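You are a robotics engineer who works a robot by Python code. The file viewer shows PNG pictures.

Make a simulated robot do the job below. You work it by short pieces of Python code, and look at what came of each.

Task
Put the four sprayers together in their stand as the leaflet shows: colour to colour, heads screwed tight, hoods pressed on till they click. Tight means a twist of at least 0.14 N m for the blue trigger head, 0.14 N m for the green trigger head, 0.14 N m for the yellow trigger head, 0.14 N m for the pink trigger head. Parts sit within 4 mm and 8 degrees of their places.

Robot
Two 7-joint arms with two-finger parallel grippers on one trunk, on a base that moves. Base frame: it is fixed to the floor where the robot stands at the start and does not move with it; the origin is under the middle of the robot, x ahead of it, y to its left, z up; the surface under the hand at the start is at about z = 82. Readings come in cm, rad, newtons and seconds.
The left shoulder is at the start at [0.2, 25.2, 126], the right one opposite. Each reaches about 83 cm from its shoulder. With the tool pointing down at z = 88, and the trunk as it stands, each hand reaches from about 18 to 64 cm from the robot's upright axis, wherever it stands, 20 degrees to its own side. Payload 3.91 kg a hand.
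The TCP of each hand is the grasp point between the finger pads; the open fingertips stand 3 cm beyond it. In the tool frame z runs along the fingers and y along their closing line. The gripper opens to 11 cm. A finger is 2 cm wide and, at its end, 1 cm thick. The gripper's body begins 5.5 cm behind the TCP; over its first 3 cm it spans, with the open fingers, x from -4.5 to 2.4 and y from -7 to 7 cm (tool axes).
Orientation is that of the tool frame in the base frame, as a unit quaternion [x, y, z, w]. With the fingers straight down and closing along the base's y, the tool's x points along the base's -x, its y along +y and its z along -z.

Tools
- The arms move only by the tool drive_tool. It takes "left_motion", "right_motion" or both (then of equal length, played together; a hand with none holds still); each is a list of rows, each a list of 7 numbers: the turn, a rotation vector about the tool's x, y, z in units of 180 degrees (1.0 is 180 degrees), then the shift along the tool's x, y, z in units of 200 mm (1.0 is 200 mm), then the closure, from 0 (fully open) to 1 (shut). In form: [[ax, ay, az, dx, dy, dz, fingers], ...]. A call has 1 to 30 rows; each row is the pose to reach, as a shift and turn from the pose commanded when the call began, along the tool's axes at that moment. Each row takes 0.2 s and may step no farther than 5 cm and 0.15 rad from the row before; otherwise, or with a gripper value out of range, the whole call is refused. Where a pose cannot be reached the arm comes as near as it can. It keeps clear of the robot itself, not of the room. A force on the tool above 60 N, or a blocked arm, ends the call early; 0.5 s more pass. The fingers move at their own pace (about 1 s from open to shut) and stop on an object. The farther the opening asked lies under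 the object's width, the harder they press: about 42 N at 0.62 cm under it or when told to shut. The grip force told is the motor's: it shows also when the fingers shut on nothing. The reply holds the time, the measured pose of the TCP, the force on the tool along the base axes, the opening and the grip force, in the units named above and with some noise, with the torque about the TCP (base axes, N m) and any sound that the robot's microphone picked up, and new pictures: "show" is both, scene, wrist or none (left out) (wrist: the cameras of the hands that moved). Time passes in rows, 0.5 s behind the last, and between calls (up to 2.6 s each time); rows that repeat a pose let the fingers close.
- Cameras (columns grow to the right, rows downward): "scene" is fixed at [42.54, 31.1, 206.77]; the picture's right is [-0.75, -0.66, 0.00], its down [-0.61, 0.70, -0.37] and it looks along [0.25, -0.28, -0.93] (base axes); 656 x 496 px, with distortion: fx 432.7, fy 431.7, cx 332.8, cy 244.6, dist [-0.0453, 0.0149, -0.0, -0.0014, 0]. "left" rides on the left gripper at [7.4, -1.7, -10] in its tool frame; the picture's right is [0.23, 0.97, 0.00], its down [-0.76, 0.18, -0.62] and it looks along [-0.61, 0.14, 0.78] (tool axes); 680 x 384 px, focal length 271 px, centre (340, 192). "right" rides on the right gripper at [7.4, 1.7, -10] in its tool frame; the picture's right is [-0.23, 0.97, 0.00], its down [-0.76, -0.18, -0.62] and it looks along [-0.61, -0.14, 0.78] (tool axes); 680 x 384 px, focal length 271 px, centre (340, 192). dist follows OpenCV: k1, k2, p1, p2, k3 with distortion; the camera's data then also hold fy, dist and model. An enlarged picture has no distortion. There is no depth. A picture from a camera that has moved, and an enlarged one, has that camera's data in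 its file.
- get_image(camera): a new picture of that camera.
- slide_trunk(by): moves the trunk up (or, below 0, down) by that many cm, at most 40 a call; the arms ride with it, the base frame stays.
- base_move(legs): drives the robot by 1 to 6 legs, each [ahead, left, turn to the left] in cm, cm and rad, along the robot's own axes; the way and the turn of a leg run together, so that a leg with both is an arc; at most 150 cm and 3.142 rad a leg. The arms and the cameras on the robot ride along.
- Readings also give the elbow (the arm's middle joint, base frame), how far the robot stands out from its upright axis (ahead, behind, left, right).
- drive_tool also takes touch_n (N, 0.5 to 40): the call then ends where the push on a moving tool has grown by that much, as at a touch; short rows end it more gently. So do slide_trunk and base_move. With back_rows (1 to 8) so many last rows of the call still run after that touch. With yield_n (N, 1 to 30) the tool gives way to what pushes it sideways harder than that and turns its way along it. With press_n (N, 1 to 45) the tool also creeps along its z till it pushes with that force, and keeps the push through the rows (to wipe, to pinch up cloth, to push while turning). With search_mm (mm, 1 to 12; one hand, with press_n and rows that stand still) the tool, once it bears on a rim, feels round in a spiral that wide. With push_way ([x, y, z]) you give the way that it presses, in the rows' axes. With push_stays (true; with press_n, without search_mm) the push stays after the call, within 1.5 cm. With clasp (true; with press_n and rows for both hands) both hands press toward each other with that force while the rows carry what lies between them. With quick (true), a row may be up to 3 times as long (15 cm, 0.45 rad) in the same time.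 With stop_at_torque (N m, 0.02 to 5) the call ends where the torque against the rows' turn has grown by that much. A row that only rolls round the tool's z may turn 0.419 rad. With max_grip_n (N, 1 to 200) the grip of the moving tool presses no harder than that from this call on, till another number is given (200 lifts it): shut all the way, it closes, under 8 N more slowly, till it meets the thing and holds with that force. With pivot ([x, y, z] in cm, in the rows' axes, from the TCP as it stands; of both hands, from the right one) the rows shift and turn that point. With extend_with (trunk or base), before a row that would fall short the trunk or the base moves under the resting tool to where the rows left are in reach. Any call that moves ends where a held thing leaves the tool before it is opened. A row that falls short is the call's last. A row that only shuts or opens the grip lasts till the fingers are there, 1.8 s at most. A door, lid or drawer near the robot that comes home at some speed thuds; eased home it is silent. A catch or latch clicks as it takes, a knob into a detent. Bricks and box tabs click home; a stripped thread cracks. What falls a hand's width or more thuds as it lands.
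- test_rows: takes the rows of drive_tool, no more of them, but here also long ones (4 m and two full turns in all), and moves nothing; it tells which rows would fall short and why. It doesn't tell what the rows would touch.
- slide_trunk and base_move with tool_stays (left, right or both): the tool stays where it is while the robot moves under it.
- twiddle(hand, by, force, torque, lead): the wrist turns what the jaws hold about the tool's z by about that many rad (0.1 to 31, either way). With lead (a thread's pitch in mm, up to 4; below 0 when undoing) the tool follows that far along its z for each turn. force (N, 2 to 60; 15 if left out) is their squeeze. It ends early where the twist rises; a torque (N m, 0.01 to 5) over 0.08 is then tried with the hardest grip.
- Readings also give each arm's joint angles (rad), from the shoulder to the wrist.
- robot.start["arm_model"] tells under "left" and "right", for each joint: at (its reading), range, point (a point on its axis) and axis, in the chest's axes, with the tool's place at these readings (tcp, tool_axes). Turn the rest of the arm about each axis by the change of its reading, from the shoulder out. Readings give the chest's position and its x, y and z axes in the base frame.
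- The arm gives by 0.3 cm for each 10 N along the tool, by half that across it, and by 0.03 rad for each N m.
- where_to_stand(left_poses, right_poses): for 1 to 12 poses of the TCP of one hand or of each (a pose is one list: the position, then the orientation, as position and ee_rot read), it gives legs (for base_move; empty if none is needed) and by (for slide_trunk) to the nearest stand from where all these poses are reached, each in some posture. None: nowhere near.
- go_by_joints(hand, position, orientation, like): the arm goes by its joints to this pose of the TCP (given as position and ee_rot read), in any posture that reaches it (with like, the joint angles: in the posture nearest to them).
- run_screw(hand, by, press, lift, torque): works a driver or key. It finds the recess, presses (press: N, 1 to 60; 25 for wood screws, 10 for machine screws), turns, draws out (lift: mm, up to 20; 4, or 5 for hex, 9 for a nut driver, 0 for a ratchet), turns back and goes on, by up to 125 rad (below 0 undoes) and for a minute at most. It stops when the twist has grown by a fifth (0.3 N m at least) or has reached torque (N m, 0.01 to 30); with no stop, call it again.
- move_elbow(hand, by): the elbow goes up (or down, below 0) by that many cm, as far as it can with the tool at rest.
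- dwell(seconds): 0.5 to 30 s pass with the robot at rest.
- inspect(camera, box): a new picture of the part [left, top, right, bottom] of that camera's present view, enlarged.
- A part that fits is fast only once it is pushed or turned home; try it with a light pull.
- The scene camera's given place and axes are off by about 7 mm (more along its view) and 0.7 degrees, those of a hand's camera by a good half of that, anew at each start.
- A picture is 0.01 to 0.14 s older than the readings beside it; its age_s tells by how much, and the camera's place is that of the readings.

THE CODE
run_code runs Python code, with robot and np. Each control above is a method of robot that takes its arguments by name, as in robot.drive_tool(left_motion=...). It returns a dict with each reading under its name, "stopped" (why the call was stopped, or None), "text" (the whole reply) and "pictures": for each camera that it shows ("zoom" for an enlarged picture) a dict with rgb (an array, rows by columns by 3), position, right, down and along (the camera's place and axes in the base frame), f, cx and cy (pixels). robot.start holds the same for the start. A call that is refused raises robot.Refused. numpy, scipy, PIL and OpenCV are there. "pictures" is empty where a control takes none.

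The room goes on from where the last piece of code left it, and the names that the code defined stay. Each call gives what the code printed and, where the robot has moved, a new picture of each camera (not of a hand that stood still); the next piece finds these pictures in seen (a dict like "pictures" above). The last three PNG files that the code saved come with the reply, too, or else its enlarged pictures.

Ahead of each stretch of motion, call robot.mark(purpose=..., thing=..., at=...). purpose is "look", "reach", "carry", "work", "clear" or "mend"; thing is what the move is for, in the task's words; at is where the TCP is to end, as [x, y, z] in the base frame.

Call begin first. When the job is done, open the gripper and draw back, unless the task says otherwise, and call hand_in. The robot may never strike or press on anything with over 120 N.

Request:
begin()

```text
The code runs in /workdir/runs/start0.
time: 0.0
left_position: [46.84, 16.7, 115.35]
left_ee_rot: [0.0, 1.0, 0.0, 0.001]
left_wrist_force: [-0.2, 0.4, 0.1]
left_wrist_torque: [0.01, 0.0, -0.01]
left_width: 11.01
left_grip_force: 0.0
left_joint angles: [2.082, 0.576, -1.874, 1.637, -1.25, 1.471, -2.147]
left_elbow: [28.22, 40.71, 136.43]
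right_position: [50.65, -31.76, 107.84]
right_ee_rot: [0.0, 1.0, 0.0, 0.0]
right_wrist_force: [-0.7, -0.1, -0.5]
right_wrist_torque: [-0.01, -0.02, -0.02]
right_width: 11.02
right_grip_force: 0.1
right_joint angles: [2.292, -0.291, 2.555, 1.504, -2.346, -0.976, -0.661]
right_elbow: [28.03, -16.98, 142.31]
trunk travel left (down, up): [-51.4, 0.0]
robot x, y, heading: [-0.09, 0.06, -0.001]
stands out: [56.1, 28.0, 48.4, 38.9]
chest position: [-1.76, 0.02, 126.24]
chest axes: [[0.9929, 0.0, -0.1193], [0.0, 1.0, 0.0], [0.1193, 0.0, 0.9929]]
at 0 s; pictures: scene, right, left
```

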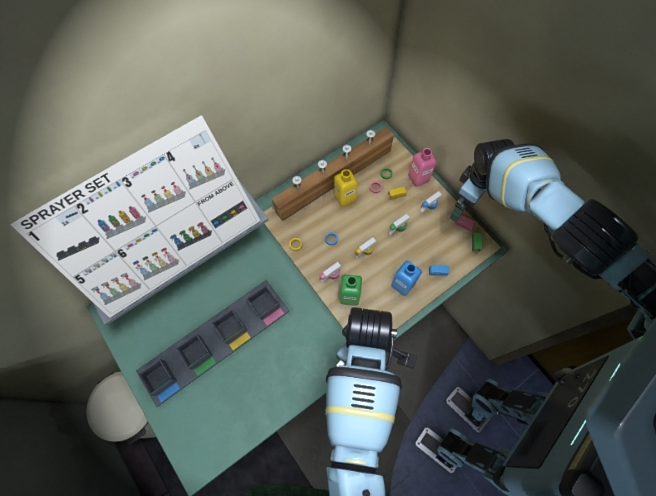

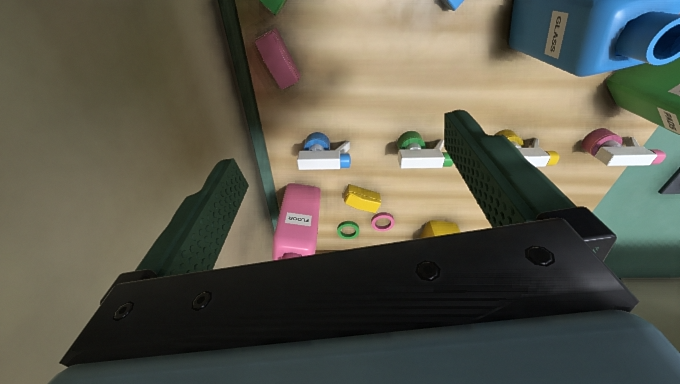

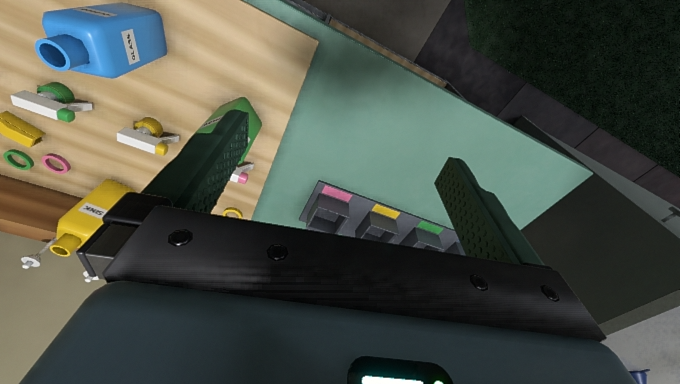

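```python
r=robot.inspect(camera="scene", box=[0,105,280,335])
print(r['text'])
from PIL import Image
def sv(p,n):
    Image.fromarray(p['rgb']).save(n)
sv(r['pictures']['zoom'],'a.png')
r=robot.inspect(camera="scene", box=[260,110,520,330])
sv(r['pictures']['zoom'],'b.png')
print({k:v for k,v in r['pictures']['zoom'].items() if k!='rgb'}, r['pictures']['zoom']['rgb'].shape)
r=robot.inspect(camera="scene", box=[120,260,310,420])
sv(r['pictures']['zoom'],'c.png')
print(robot.start.keys())
print(robot.start['arm_model'])
for k,p in robot.start['pictures'].items(): print(k,{a:b for a,b in p.items() if a!='rgb'})
```

```text
2.13 times; it has an f, cx and cy of its own
{'position': array([ 42.54,  31.1 , 206.77]), 'right': array([-0.7502, -0.6612,  0.    ]), 'down': array([-0.613 ,  0.6956, -0.3745]), 'along': array([ 0.2476, -0.281 , -0.9272]), 'f': 972.1, 'cx': 196.7, 'cy': 307.1, 'age_s': 0.044} (502, 656, 3)
dict_keys(['stopped', 'text', 'time', 'left_position', 'left_ee_rot', 'left_wrist_force', 'left_wrist_torque', 'left_width', 'left_grip_force', 'left_joint angles', 'left_elbow', 'right_position', 'right_ee_rot', 'right_wrist_force', 'right_wrist_torque', 'right_width', 'right_grip_force', 'right_joint angles', 'right_elbow', 'trunk travel left (down, up)', 'robot x, y, heading', 'stands out', 'chest position', 'chest axes', 'pictures', 'arm_model'])
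{'left': {'at': [2.08165, 0.57666, -1.87379, 1.63694, -1.25035, 1.47096, -2.14728], 'range': [[-1.15192, 2.96706], [-0.40143, 2.56563], [-2.56563, 2.56563], [0.03491, 2.51327], [-2.86234, 2.86234], [-2.00713, 2.00713], [-3.00197, 3.00197]], 'point': [[2.0, 18.2, 0.0], [2.0, 25.2, 0.0], [9.3, 30.64, 4.09], [28.14, 40.94, 13.62], [35.85, 34.21, 14.52], [47.34, 16.78, 13.83], [48.01, 16.78, 8.37]], 'axis': [[0.0, -1.0, 0.0], [-0.4889, 0.0, 0.8724], [-0.7313, -0.5452, -0.4098], [0.3247, 0.2501, -0.9121], [-0.5501, 0.8345, 0.033], [0.8325, 0.5448, 0.1004], [-0.1203, 0.0009, 0.9927]], 'slides': [False, False, False, False, False, False, False], 'tcp': [49.63, 16.76, -5.03], 'tool_axes': [[-0.9927, 0.0003, -0.1203], [0.0004, 1.0, -0.0008], [0.1203, -0.0009, -0.9927]]}, 'right': {'at': [2.29197, -0.29217, 2.55586, 1.50517, -2.34625, -0.97634, -0.662], 'range': [[-1.15192, 2.96706], [-0.40143, 2.56563], [-2.56563, 2.56563], [0.03491, 2.51327], [-2.86234, 2.86234], [-2.00713, 2.00713], [-3.00197, 3.00197]], 'point': [[2.0, -18.2, 0.0], [2.0, -25.2, 0.0], [9.18, -22.32, 6.31], [27.95, -17.2, 19.48], [37.0, -21.24, 16.78], [51.95, -31.88, 6.79], [52.6, -31.88, 1.33]], 'axis': [[0.0, -1.0, 0.0], [0.6602, 0.0, -0.751], [0.7192, 0.2881, 0.6323], [0.1847, 0.798, -0.5737], [0.7156, -0.5093, -0.4781], [-0.6104, -0.7887, -0.0733], [0.1193, 0.0, -0.9929]], 'slides': [False, False, False, False, False, False, False], 'tcp': [54.22, -31.88, -12.08], 'tool_axes': [[-0.9929, 0.0, -0.1193], [0.0, 1.0, 0.0], [0.1193, 0.0, -0.9929]]}}
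scene {'position': array([ 42.54,  31.1 , 206.77]), 'right': array([-0.7502, -0.6612,  0.    ]), 'down': array([-0.613 ,  0.6956, -0.3745]), 'along': array([ 0.2476, -0.281 , -0.9272]), 'f': 432.7, 'cx': 332.8, 'cy': 244.6, 'fy': 431.7, 'dist': array([-0.0453,  0.0149, -0.    , -0.0014,  0.    ]), 'model': 'radial', 'age_s': 0.044}
right {'position': array([ 43.23, -30.19, 117.73]), 'right': array([ 0.227 ,  0.9739, -0.0012]), 'down': array([ 0.7624, -0.1769,  0.6225]), 'along': array([ 0.606 , -0.1422, -0.7827]), 'f': 270.9, 'cx': 340.0, 'cy': 192.0, 'age_s': 0.046}
left {'position': array([ 39.46,  15.06, 125.38]), 'right': array([-0.2259,  0.9741, -0.0033]), 'down': array([0.7612, 0.1786, 0.6234]), 'along': array([ 0.6078,  0.1384, -0.7819]), 'f': 270.9, 'cx': 340.0, 'cy': 192.0, 'age_s': 0.043}
at 0 s; pictures: a.png, b.png, c.png
```

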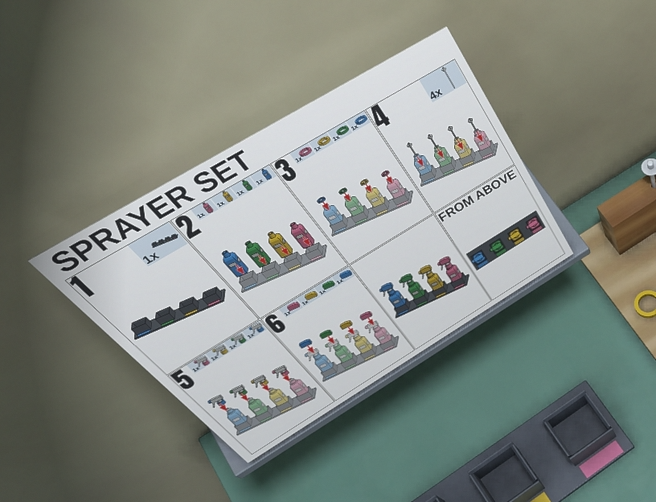

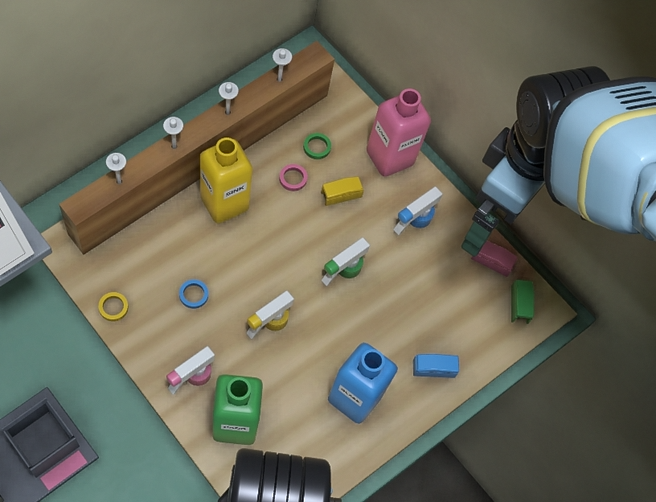

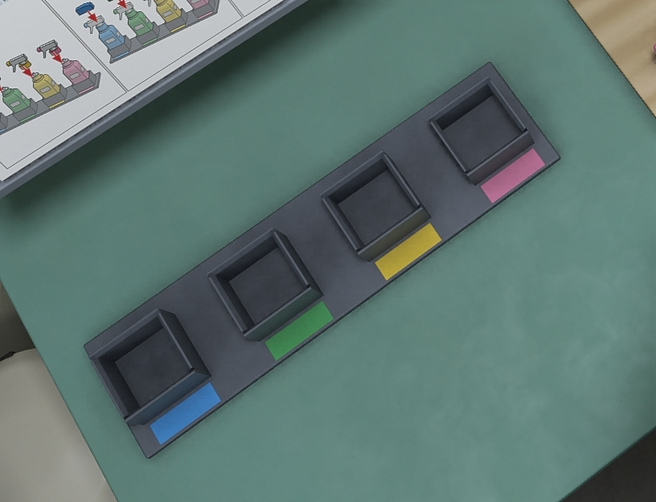

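```python
def zoom(cam,box,n=None):
    r=robot.inspect(camera=cam, box=[int(b) for b in box])
    p=r['pictures']['zoom']
    if n: sv(p,n)
    return p
zoom('scene',[60,165,150,245],'a.png')
zoom('scene',[115,135,225,220],'b.png')
zoom('scene',[70,225,180,310],'c.png')
```

```text
at 0 s; pictures: a.png, b.png, c.png
```

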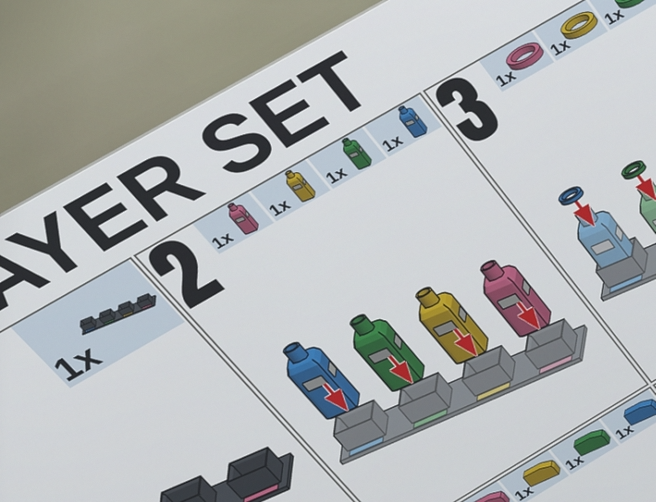

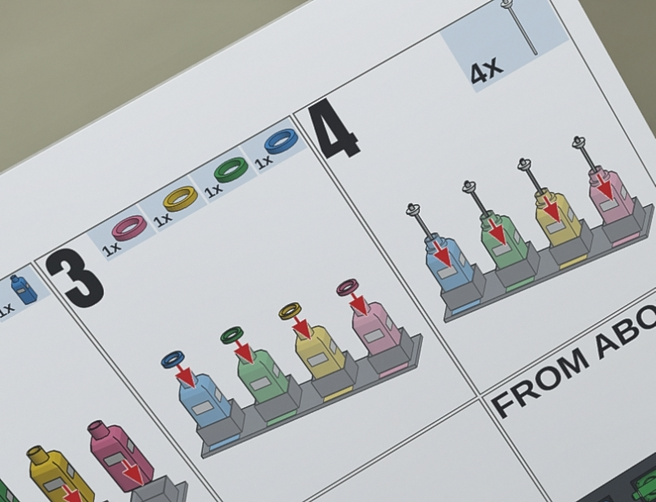

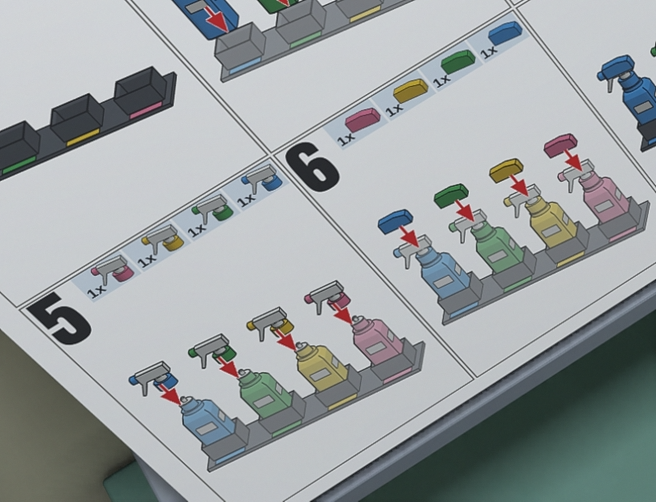

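```python
zoom('scene',[160,180,260,260],'a.png')
zoom('scene',[310,215,410,295],'b.png')
zoom('scene',[380,170,500,265],'c.png')
```

```text
at 0 s; pictures: a.png, b.png, c.png
```

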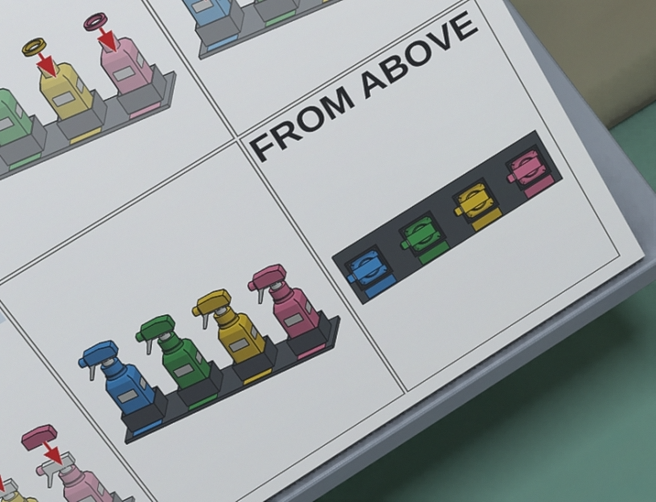

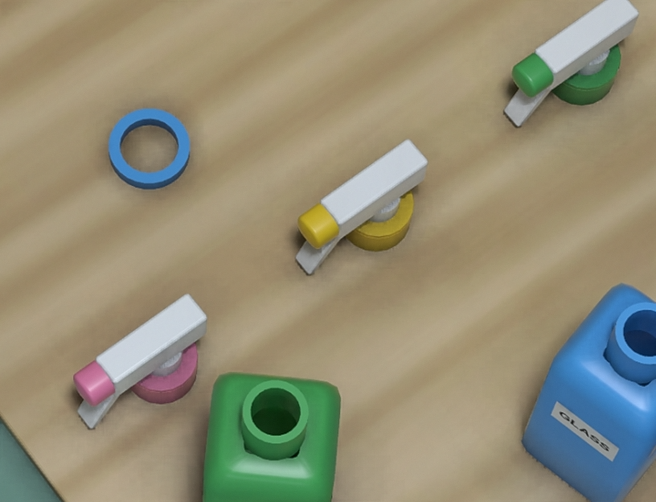

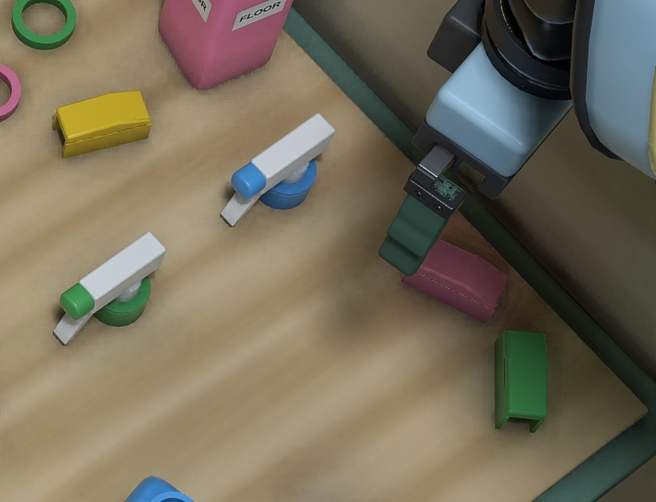

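```python
zoom('scene',[275,115,395,205],'a.png')
zoom('scene',[320,255,460,320],'b.png')
zoom('right',[230,0,480,270],'c.png')
```

```text
at 0 s; pictures: a.png, b.png, c.png
```

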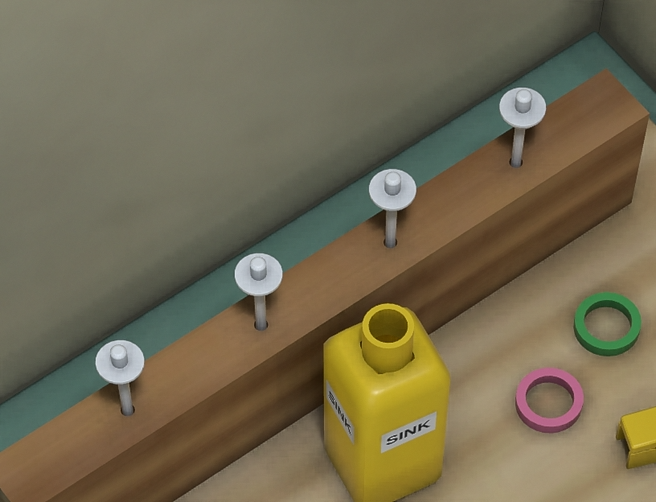

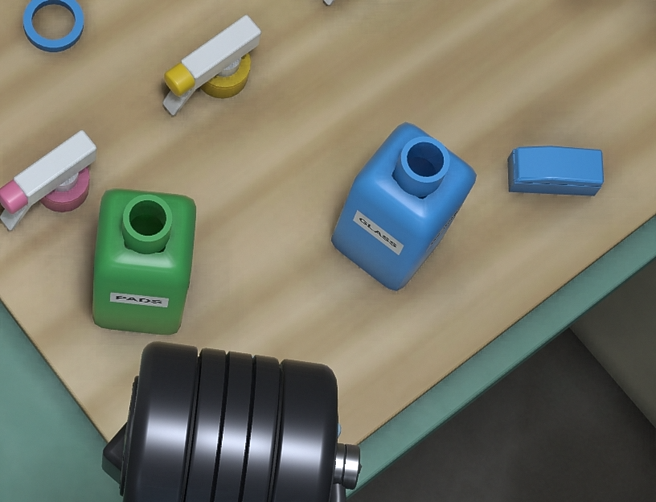

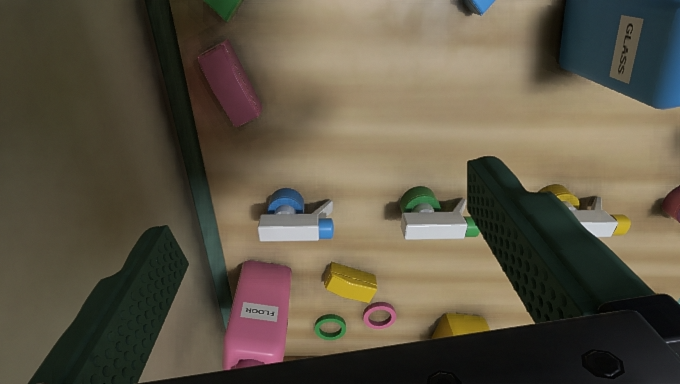

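```python
zoom('left',[0,0,200,200],'a.png')
zoom('right',[480,0,680,200],'b.png')
zoom('left',[0,130,280,300],'c.png')
```

```text
at 0 s; pictures: a.png, b.png, c.png
```

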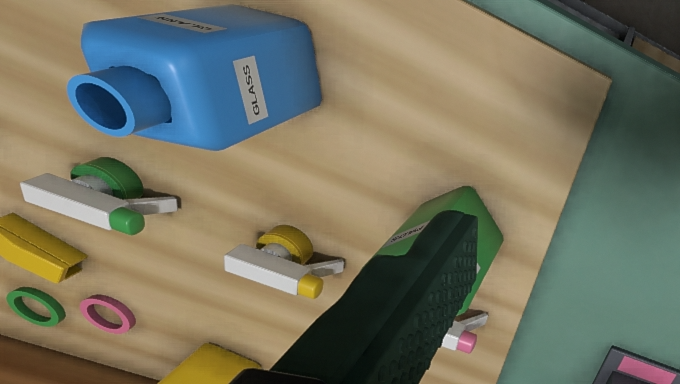

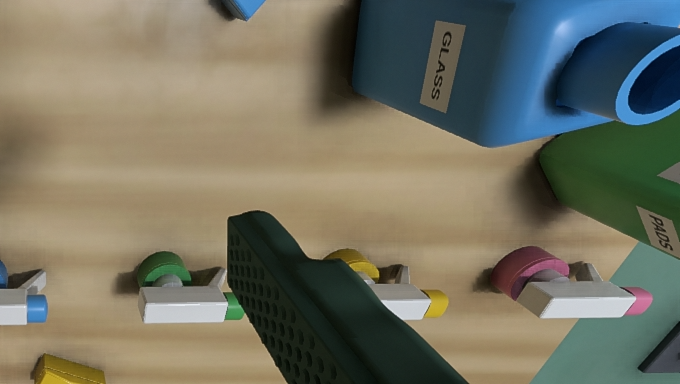

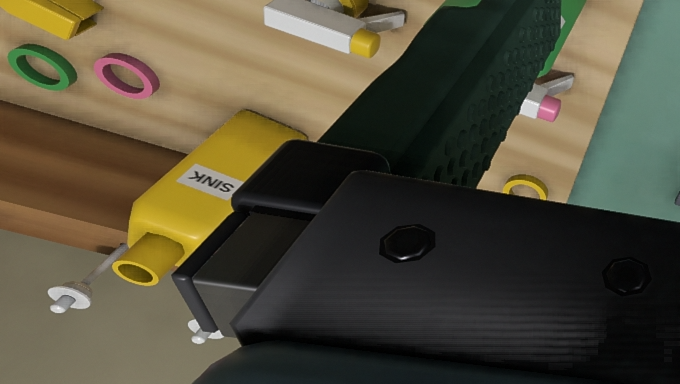

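```python
import cv2
from scipy.spatial.transform import Rotation as Rot
np.set_printoptions(precision=3,suppress=True,linewidth=150)
def ray(p,u,v):
    if 'dist' in p and p.get('dist') is not None:
        K=np.array([[p['f'],0,p['cx']],[0,p.get('fy',p['f']),p['cy']],[0,0,1.]])
        x,y=cv2.undistortPoints(np.array([[[u,v]]],float),K,np.array(p['dist'],float))[0,0]
    else:
        x=(u-p['cx'])/p['f']; y=(v-p['cy'])/p['f']
    d=np.array(p['along'])+x*np.array(p['right'])+y*np.array(p['down'])
    return np.array(p['position'],float),d/np.linalg.norm(d)
def onz(p,u,v,z):
    o,d=ray(p,u,v); return o+d*(z-o[2])/d[2]
def proj(p,X):
    X=np.atleast_2d(np.array(X,float))-np.array(p['position'])
    z=X@np.array(p['along']); x=X@np.array(p['right'])/z; y=X@np.array(p['down'])/z
    if 'dist' in p and p.get('dist') is not None:
        k1,k2,p1,p2,k3=p['dist']; r2=x*x+y*y; k=1+k1*r2+k2*r2**2+k3*r2**3
        x,y=x*k+2*p1*x*y+p2*(r2+2*x*x), y*k+p1*(r2+2*y*y)+2*p2*x*y
    return np.stack([p['f']*x+p['cx'],p.get('fy',p['f'])*y+p['cy']],-1)
def tri(obs):
    A=np.zeros((3,3));b=np.zeros(3);R=[]
    for p,u,v in obs:
        o,d=ray(p,u,v);M=np.eye(3)-np.outer(d,d);A+=M;b+=M@o;R.append((o,M))
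    X=np.linalg.solve(A,b)
    return X,[round(float(np.linalg.norm(M@(X-o))),2) for o,M in R]
def plan(p,z,x0,x1,y0,y1,s=10,grid=5):
    # image: up = +x, left = +y
    xs=np.arange(x1,x0,-1/s); ys=np.arange(y1,y0,-1/s)
    Y,X=np.meshgrid(ys,xs)
    uv=proj(p,np.stack([X.ravel(),Y.ravel(),np.full(X.size,z)],1)).astype(np.float32)
    im=cv2.remap(p['rgb'],uv[:,0].reshape(X.shape),uv[:,1].reshape(X.shape),cv2.INTER_CUBIC)
    im=im.copy()
    if grid:
        ov=im.copy()
        for x in np.arange(np.ceil(x0/grid)*grid,x1,grid):
            r=int(round((x1-x)*s));cv2.line(ov,(0,r),(im.shape[1],r),(255,255,255),1)
        for y in np.arange(np.ceil(y0/grid)*grid,y1,grid):
            c=int(round((y1-y)*s));cv2.line(ov,(c,0),(c,im.shape[0]),(255,255,255),1)
        im=cv2.addWeighted(im,0.75,ov,0.25,0)
        for x in np.arange(np.ceil(x0/grid)*grid,x1,grid):
            r=int(round((x1-x)*s));cv2.putText(im,'%g'%x,(2,r-2),0,0.4,(255,255,0),1)
        for y in np.arange(np.ceil(y0/grid)*grid,y1,grid):
            c=int(round((y1-y)*s));cv2.putText(im,'%g'%y,(c+2,12),0,0.4,(255,255,0),1)
    return im
S0=robot.start['pictures']['scene'];L0=robot.start['pictures']['left'];R0=robot.start['pictures']['right']
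Image.fromarray(plan(S0,82,15,100,-55,75,s=9)).save('a.png')
```

```text
at 0 s; pictures: a.png
```

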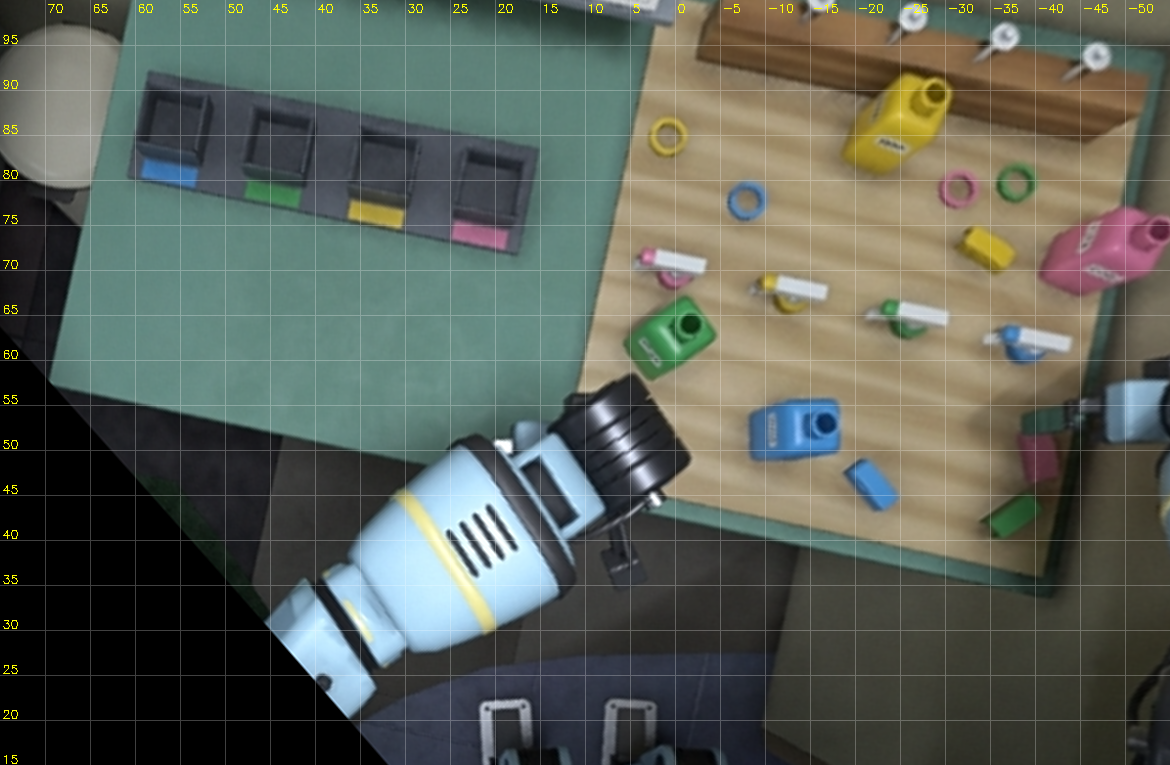

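```python
zoom('scene',[330,250,656,496],'a.png')
zoom('scene',[0,280,340,496],'b.png')
zoom('left',[330,0,680,260],'c.png')
for uv in [(470,410),(440,450),(395,480),(470,340),(495,362)]:
    print(uv,[onz(S0,*uv,z) for z in (0,20,40,60)])
```

```text
(470, 410) [array([ -1.975, -12.039,   0.   ]), array([ 2.33 , -7.866, 20.   ]), array([ 6.636, -3.693, 40.   ]), array([10.942,  0.479, 60.   ])]
(440, 450) [array([-1.592, 10.201,  0.   ]), array([ 2.677, 12.222, 20.   ]), array([ 6.945, 14.244, 40.   ]), array([11.214, 16.265, 60.   ])]
(395, 480) [array([ 5.906, 32.353,  0.   ]), array([ 9.449, 32.232, 20.   ]), array([12.993, 32.111, 40.   ]), array([16.536, 31.99 , 60.   ])]
(470, 340) [array([ 16.209, -37.953,   0.   ]), array([ 18.756, -31.274,  20.   ]), array([ 21.303, -24.595,  40.   ]), array([ 23.85 , -17.915,  60.   ])]
(495, 362) [array([  1.35 , -37.248,  -0.   ]), array([  5.334, -30.637,  20.   ]), array([  9.318, -24.026,  40.   ]), array([ 13.302, -17.415,  60.   ])]
at 0 s; pictures: a.png, b.png, c.png
```

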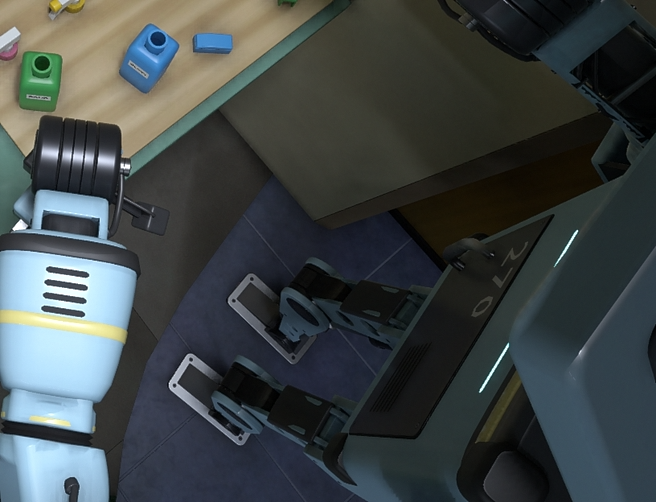

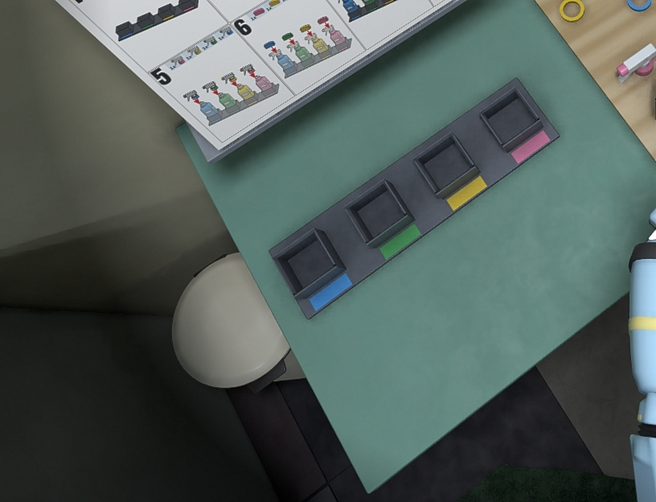

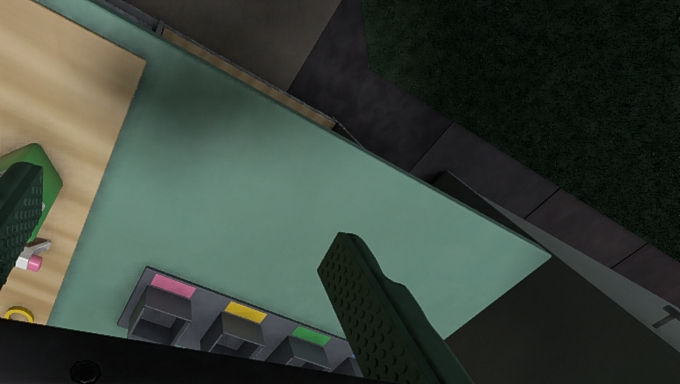

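```python
def rot_up(p,ang,scale=1.6):
    im=Image.fromarray(p['rgb']); im=im.resize((int(im.width*scale),int(im.height*scale)),Image.BICUBIC)
    return im.rotate(ang,Image.BICUBIC)
rot_up(zoom('scene',[205,195,255,235]),-33).save('a.png')
rot_up(zoom('scene',[166,215,218,255]),-25).save('b.png')
rot_up(zoom('scene',[128,242,186,286]),-25).save('c.png')
```

```text
at 0 s; pictures: a.png, b.png, c.png
```

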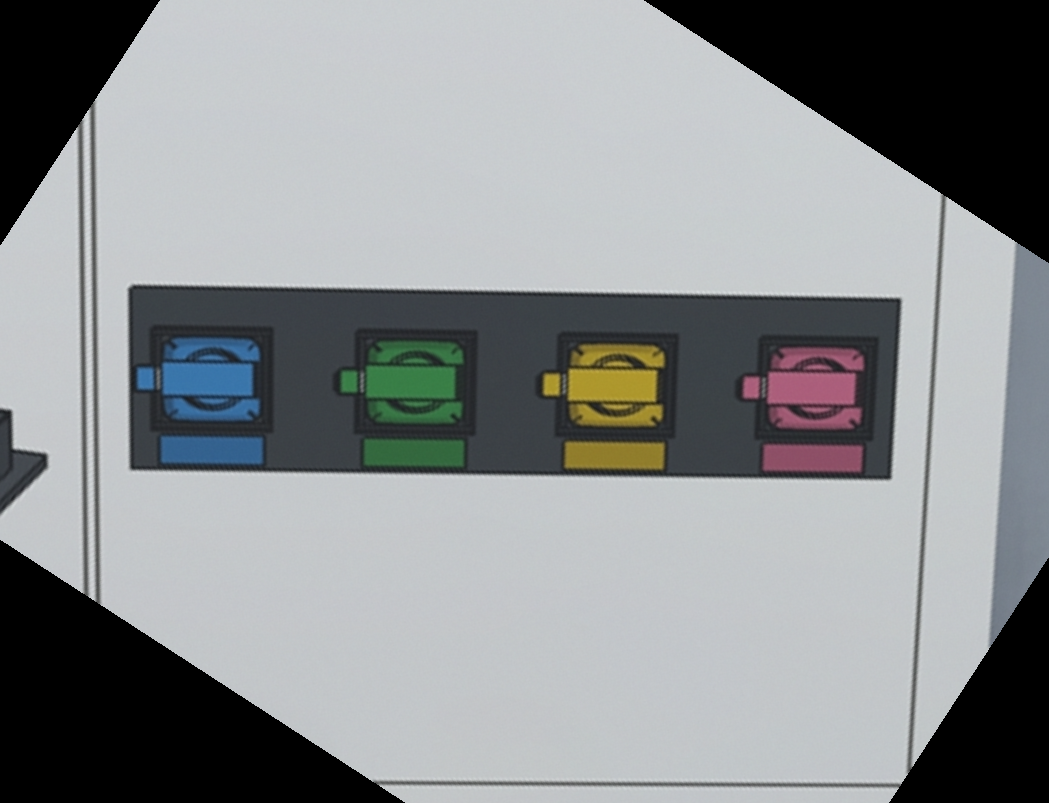

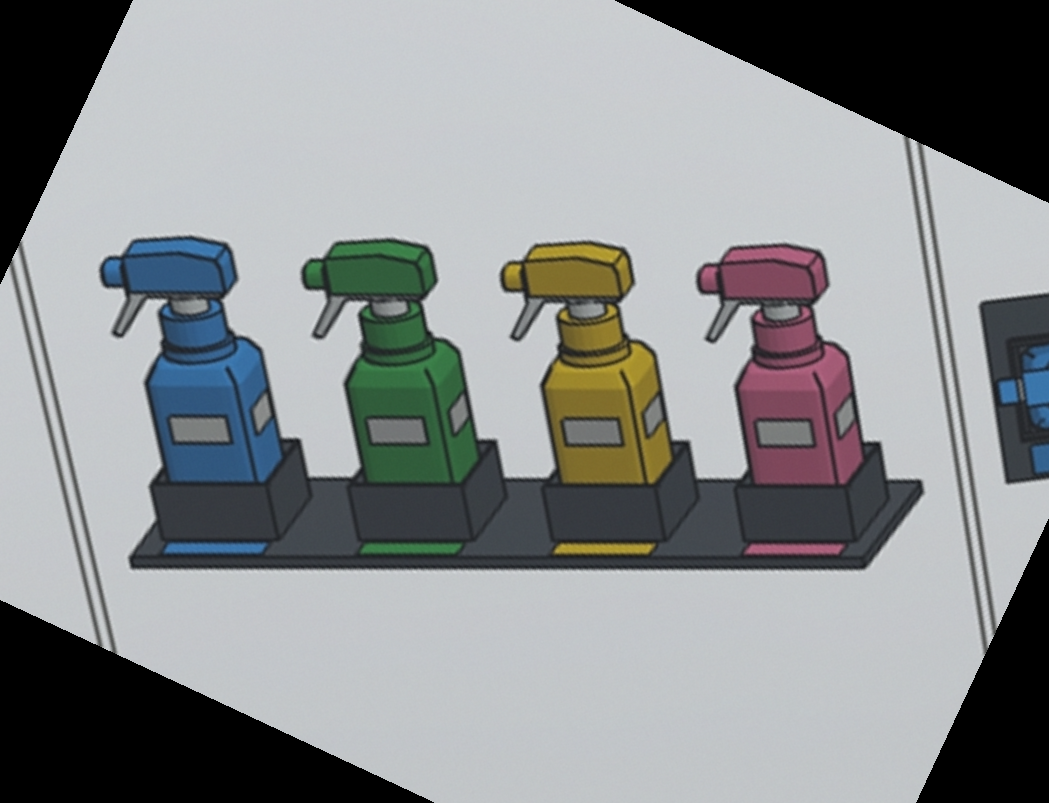

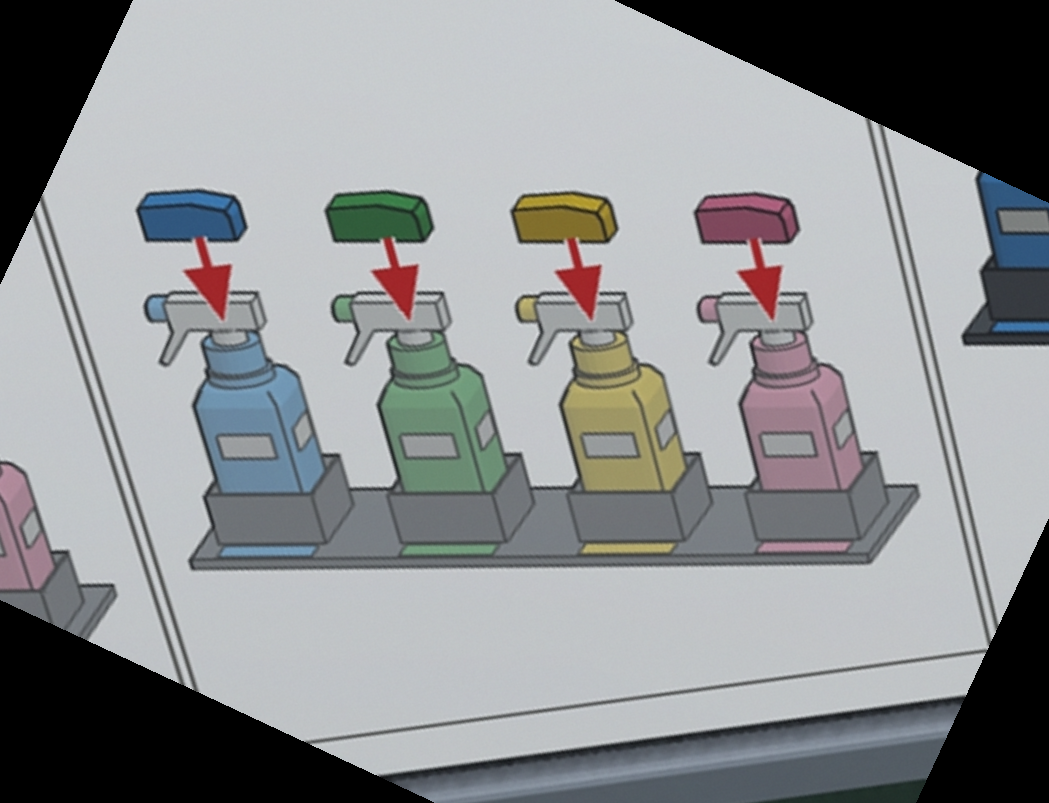

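```python
Z={}
def zs(name,cam,u,v,w=108,show=None):
    h=w*(496/656 if cam=='scene' else 384/680)
    W,H=(656,496) if cam=='scene' else (680,384)
    l=min(max(u-w/2,0),W-w); t=min(max(v-h/2,0),H-h)
    p=zoom(cam,[round(l),round(t),round(l+w),round(t+h)])
    Z[name]=p
    return p
def ticks(im,step=50):
    im=np.ascontiguousarray(im).copy()
    for x in range(0,im.shape[1],step):
        for y in range(0,im.shape[0],step):
            cv2.circle(im,(x,y),1,(255,0,0),-1)
    return im
def mosaic(names,cols=2,f='a.png'):
    ims=[Z[n]['rgb'] if isinstance(n,str) else n for n in names]
    h=max(i.shape[0] for i in ims); w=max(i.shape[1] for i in ims)
    rows=(len(ims)+cols-1)//cols
    M=np.zeros((rows*h,cols*w,3),np.uint8)
    for k,i in enumerate(ims):
        M[(k//cols)*h:(k//cols)*h+i.shape[0],(k%cols)*w:(k%cols)*w+i.shape[1]]=i
    Image.fromarray(M).save(f)
zs('s_bb','scene',415,275); zs('l_bb','left',100,50,170); zs('r_bb','right',595,45,170)
for n,f in zip(['s_bb','l_bb','r_bb'],'abc'): sv(Z[n],f+'.png'); print(n,Z[n]['f'],Z[n]['cx'],Z[n]['cy'],Z[n]['along'])
```

```text
s_bb 2605.9 -170.1 65.8 [ 0.248 -0.281 -0.927]
l_bb 1083.7 1300.0 760.0 [ 0.608  0.138 -0.782]
r_bb 1083.7 -680.0 768.0 [ 0.606 -0.142 -0.783]
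at 0 s; pictures: a.png, b.png, c.png
```

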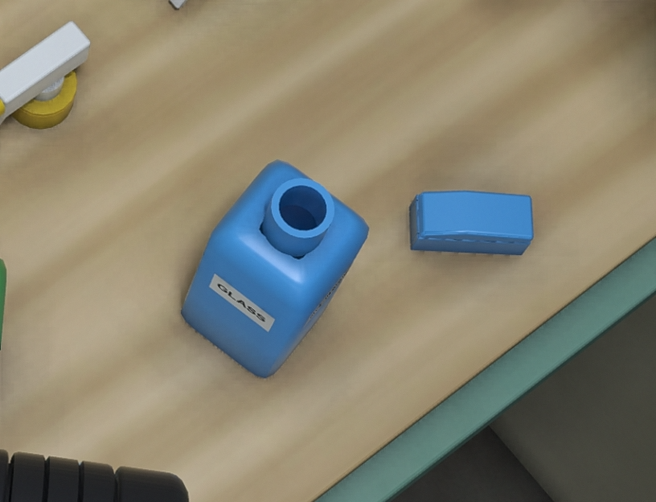

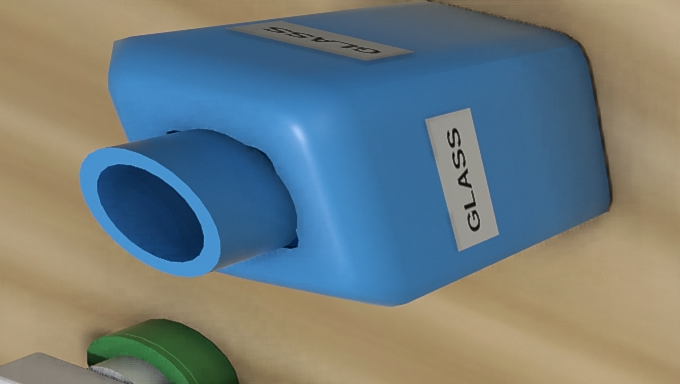

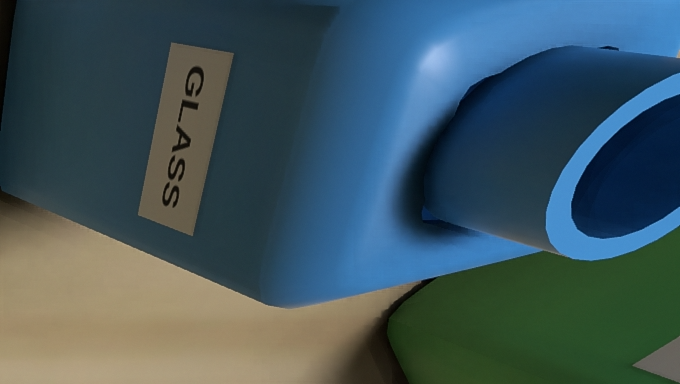

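```python
print(tri([(Z['s_bb'],302,207),(Z['l_bb'],150,211),(Z['r_bb'],645,165)]))
print(tri([(Z['l_bb'],150,211),(Z['r_bb'],645,165)]))
for a,b in [((214,274),(458,251)),((274,319),(426,118)),((268,331),(470,108)),((209,287),(498,235))]:
    print(tri([(Z['s_bb'],*a),(Z['l_bb'],*b)]))
zs('s_r','scene',392,185); zs('l_r','left',50,130,170); zs('r_r','right',365,195,170)
for n,f in zip(['s_r','l_r','r_r'],'abc'): sv(Z[n],f+'.png')
```

```text
(array([ 51.344, -10.232,  97.819]), [0.44, 0.37, 0.18])
(array([51.256, -9.911, 97.701]), [0.1, 0.1])
(array([53.369, -8.144, 90.128]), [0.14, 0.14])
(array([49.947, -8.492, 89.571]), [0.11, 0.11])
(array([49.955, -8.524, 87.468]), [0.14, 0.14])
(array([53.353, -8.139, 88.102]), [0.17, 0.17])
at 0 s; pictures: a.png, b.png, c.png
```

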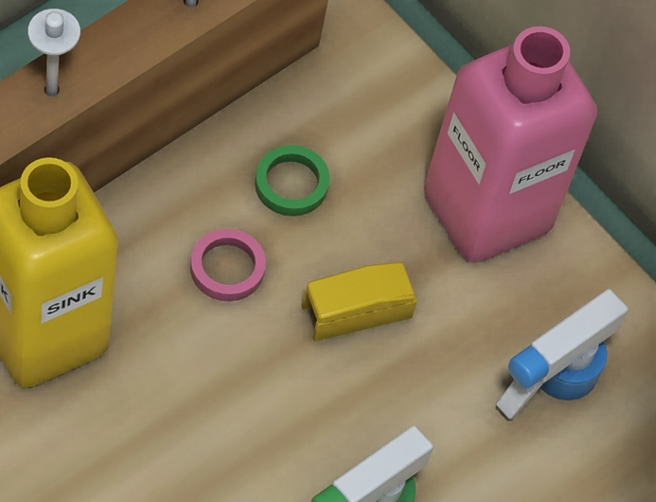

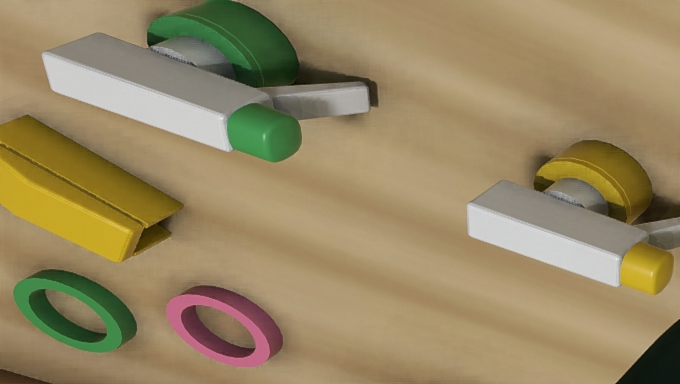

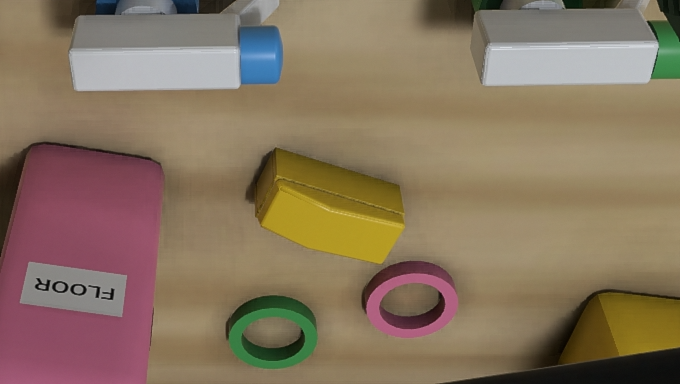

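```python
s,l,r_=Z['s_r'],Z['l_r'],Z['r_r']
print('green ring',tri([(s,292,177),(l,70,317),(r_,273,338)]),tri([(l,70,317),(r_,273,338)]))
print('pink ring',tri([(s,228,261),(l,220,333),(r_,412,306)]),tri([(l,220,333),(r_,412,306)]))
for a,b in [((42,53),(485,44)),((51,92),(483,85)),((229,151),(650,82)),((224,116),(657,43))]:
    print('green head',tri([(l,*a),(r_,*b)]))
for a,b in [((628,311),(72,48)),((612,290),(75,91)),((530,345),(239,89)),((550,367),(240,47))]:
    print('blue head',tri([(s,*a),(r_,*b)]))
zs('s_t','scene',335,165); zs('l_t','left',65,250,113); zs('l_s','left',370,215,170);zs('s_s','scene',250,315)
mosaic(['s_t','l_t'],f='a.png');mosaic(['s_s','l_s'],f='b.png')
```

```text
green ring (array([ 79.258, -37.223,  83.049]), [0.22, 0.29, 0.22]) (array([ 79.16 , -37.067,  83.078]), [0.23, 0.23])
pink ring (array([ 78.524, -30.717,  83.18 ]), [0.27, 0.3, 0.21]) (array([ 78.482, -30.571,  83.148]), [0.22, 0.22])
green head (array([ 62.565, -26.715,  87.814]), [0.15, 0.15])
green head (array([ 63.982, -26.938,  87.985]), [0.17, 0.17])
green head (array([ 65.012, -21.649,  88.047]), [0.2, 0.2])
green head (array([ 63.645, -21.398,  87.919]), [0.19, 0.19])
blue head (array([ 59.759, -39.645,  88.241]), [0.14, 0.14])
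blue head (array([ 61.071, -39.913,  88.616]), [0.09, 0.09])
blue head (array([ 62.373, -34.761,  88.327]), [0.07, 0.07])
blue head (array([ 60.826, -34.377,  88.374]), [0.1, 0.1])
at 0 s; pictures: a.png, b.png
```

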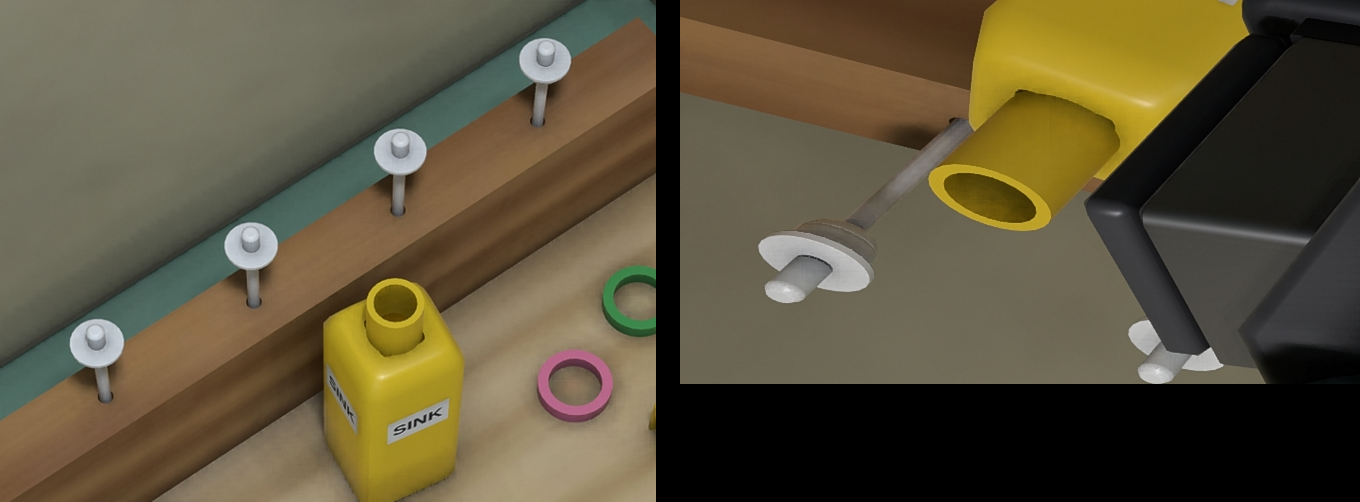

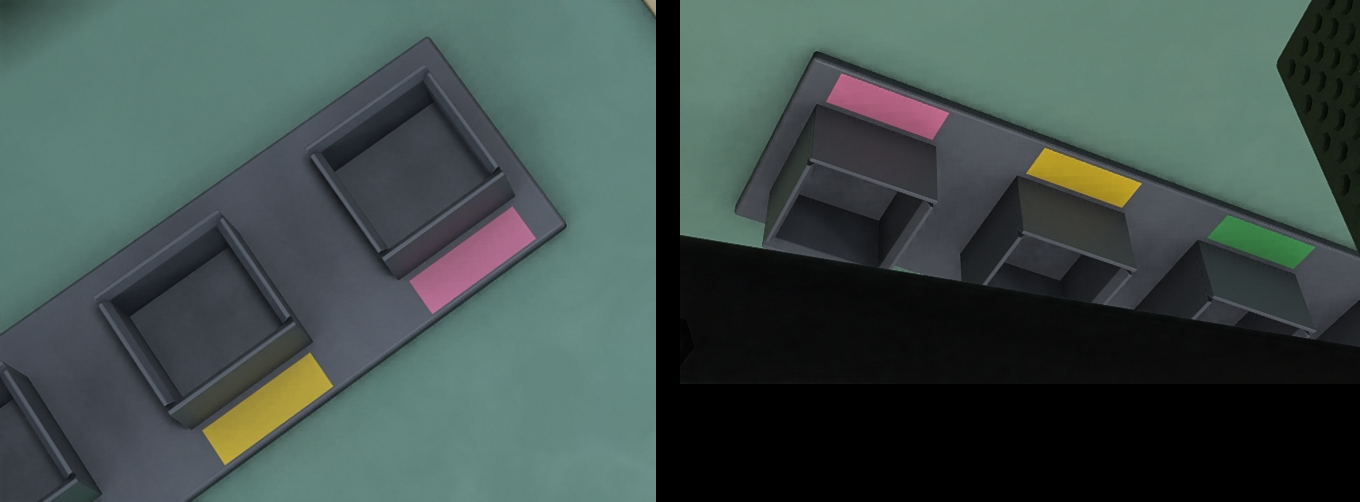

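```python
s,l=Z['s_t'],Z['l_t']
for nm,a in [('t2',(251,235)),('t3',(400,142))]:
    print(nm,tri([(s,*a),(l,105,290)]))
print('t1',tri([(s,95,332),(l,476,373)]))
print('t2 flange',tri([(s,251,246),(l,136,261)]))
print('t2 hole',tri([(s,254,302),(l,279,124)]))
print('y neck',tri([(s,395,303),(l,310,198)]))
s,l=Z['s_s'],Z['l_s']
for a,b in [((513,207),(147,103)),((536,238),(161,74)),((432,314),(269,114)),((410,282),(255,139)),((311,353),(349,174)),((333,386),(365,148)),((225,465),(461,184)),((203,431),(445,207))]:
    print('lab',tri([(s,*a),(l,*b)]))
for a,b in [((504,170),(128,160)),((383,257),(258,203)),((425,66),(83,245)),((566,225),(136,53)),((429,37),(55,210))]:
    print('pock',tri([(s,*a),(l,*b)]))
zs('s_c1','scene',470,235); zs('r_c1','right',265,50,170); zs('s_c2','scene',370,330); zs('l_c2','left',300,45,170)
mosaic(['s_c1','r_c1'],f='a.png');mosaic(['s_c2','l_c2'],f='b.png')
```

```text
t2 (array([ 88.318, -22.271,  99.034]), [4.05, 4.05])
t3 (array([ 89.627, -28.781,  97.169]), [0.0, 0.0])
t1 (array([ 90.902, -14.1  ,  98.462]), [4.26, 4.26])
t2 flange (array([ 88.306, -22.25 ,  98.113]), [4.07, 4.07])
t2 hole (array([ 88.061, -22.109,  93.441]), [4.11, 4.11])
y neck (array([ 83.869, -21.614,  97.026]), [0.07, 0.07])
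lab (array([73.865, 18.876, 82.585]), [0.22, 0.22])
lab (array([72.002, 19.225, 82.448]), [0.23, 0.23])
lab (array([73.139, 25.12 , 82.601]), [0.18, 0.18])
lab (array([74.989, 24.784, 82.576]), [0.25, 0.25])
lab (array([76.069, 30.254, 82.754]), [0.21, 0.21])
lab (array([74.245, 30.618, 82.575]), [0.17, 0.17])
lab (array([75.43 , 36.46 , 82.631]), [0.1, 0.1])
lab (array([77.266, 36.132, 82.685]), [0.2, 0.2])
pock (array([74.455, 18.269, 86.423]), [0.23, 0.23])
pock (array([75.705, 25.01 , 86.578]), [0.27, 0.27])
pock (array([80.921, 17.062, 86.254]), [0.2, 0.2])
pock (array([71.491, 17.782, 81.817]), [0.27, 0.27])
pock (array([83.275, 15.344, 81.733]), [0.22, 0.22])
at 0 s; pictures: a.png, b.png
```

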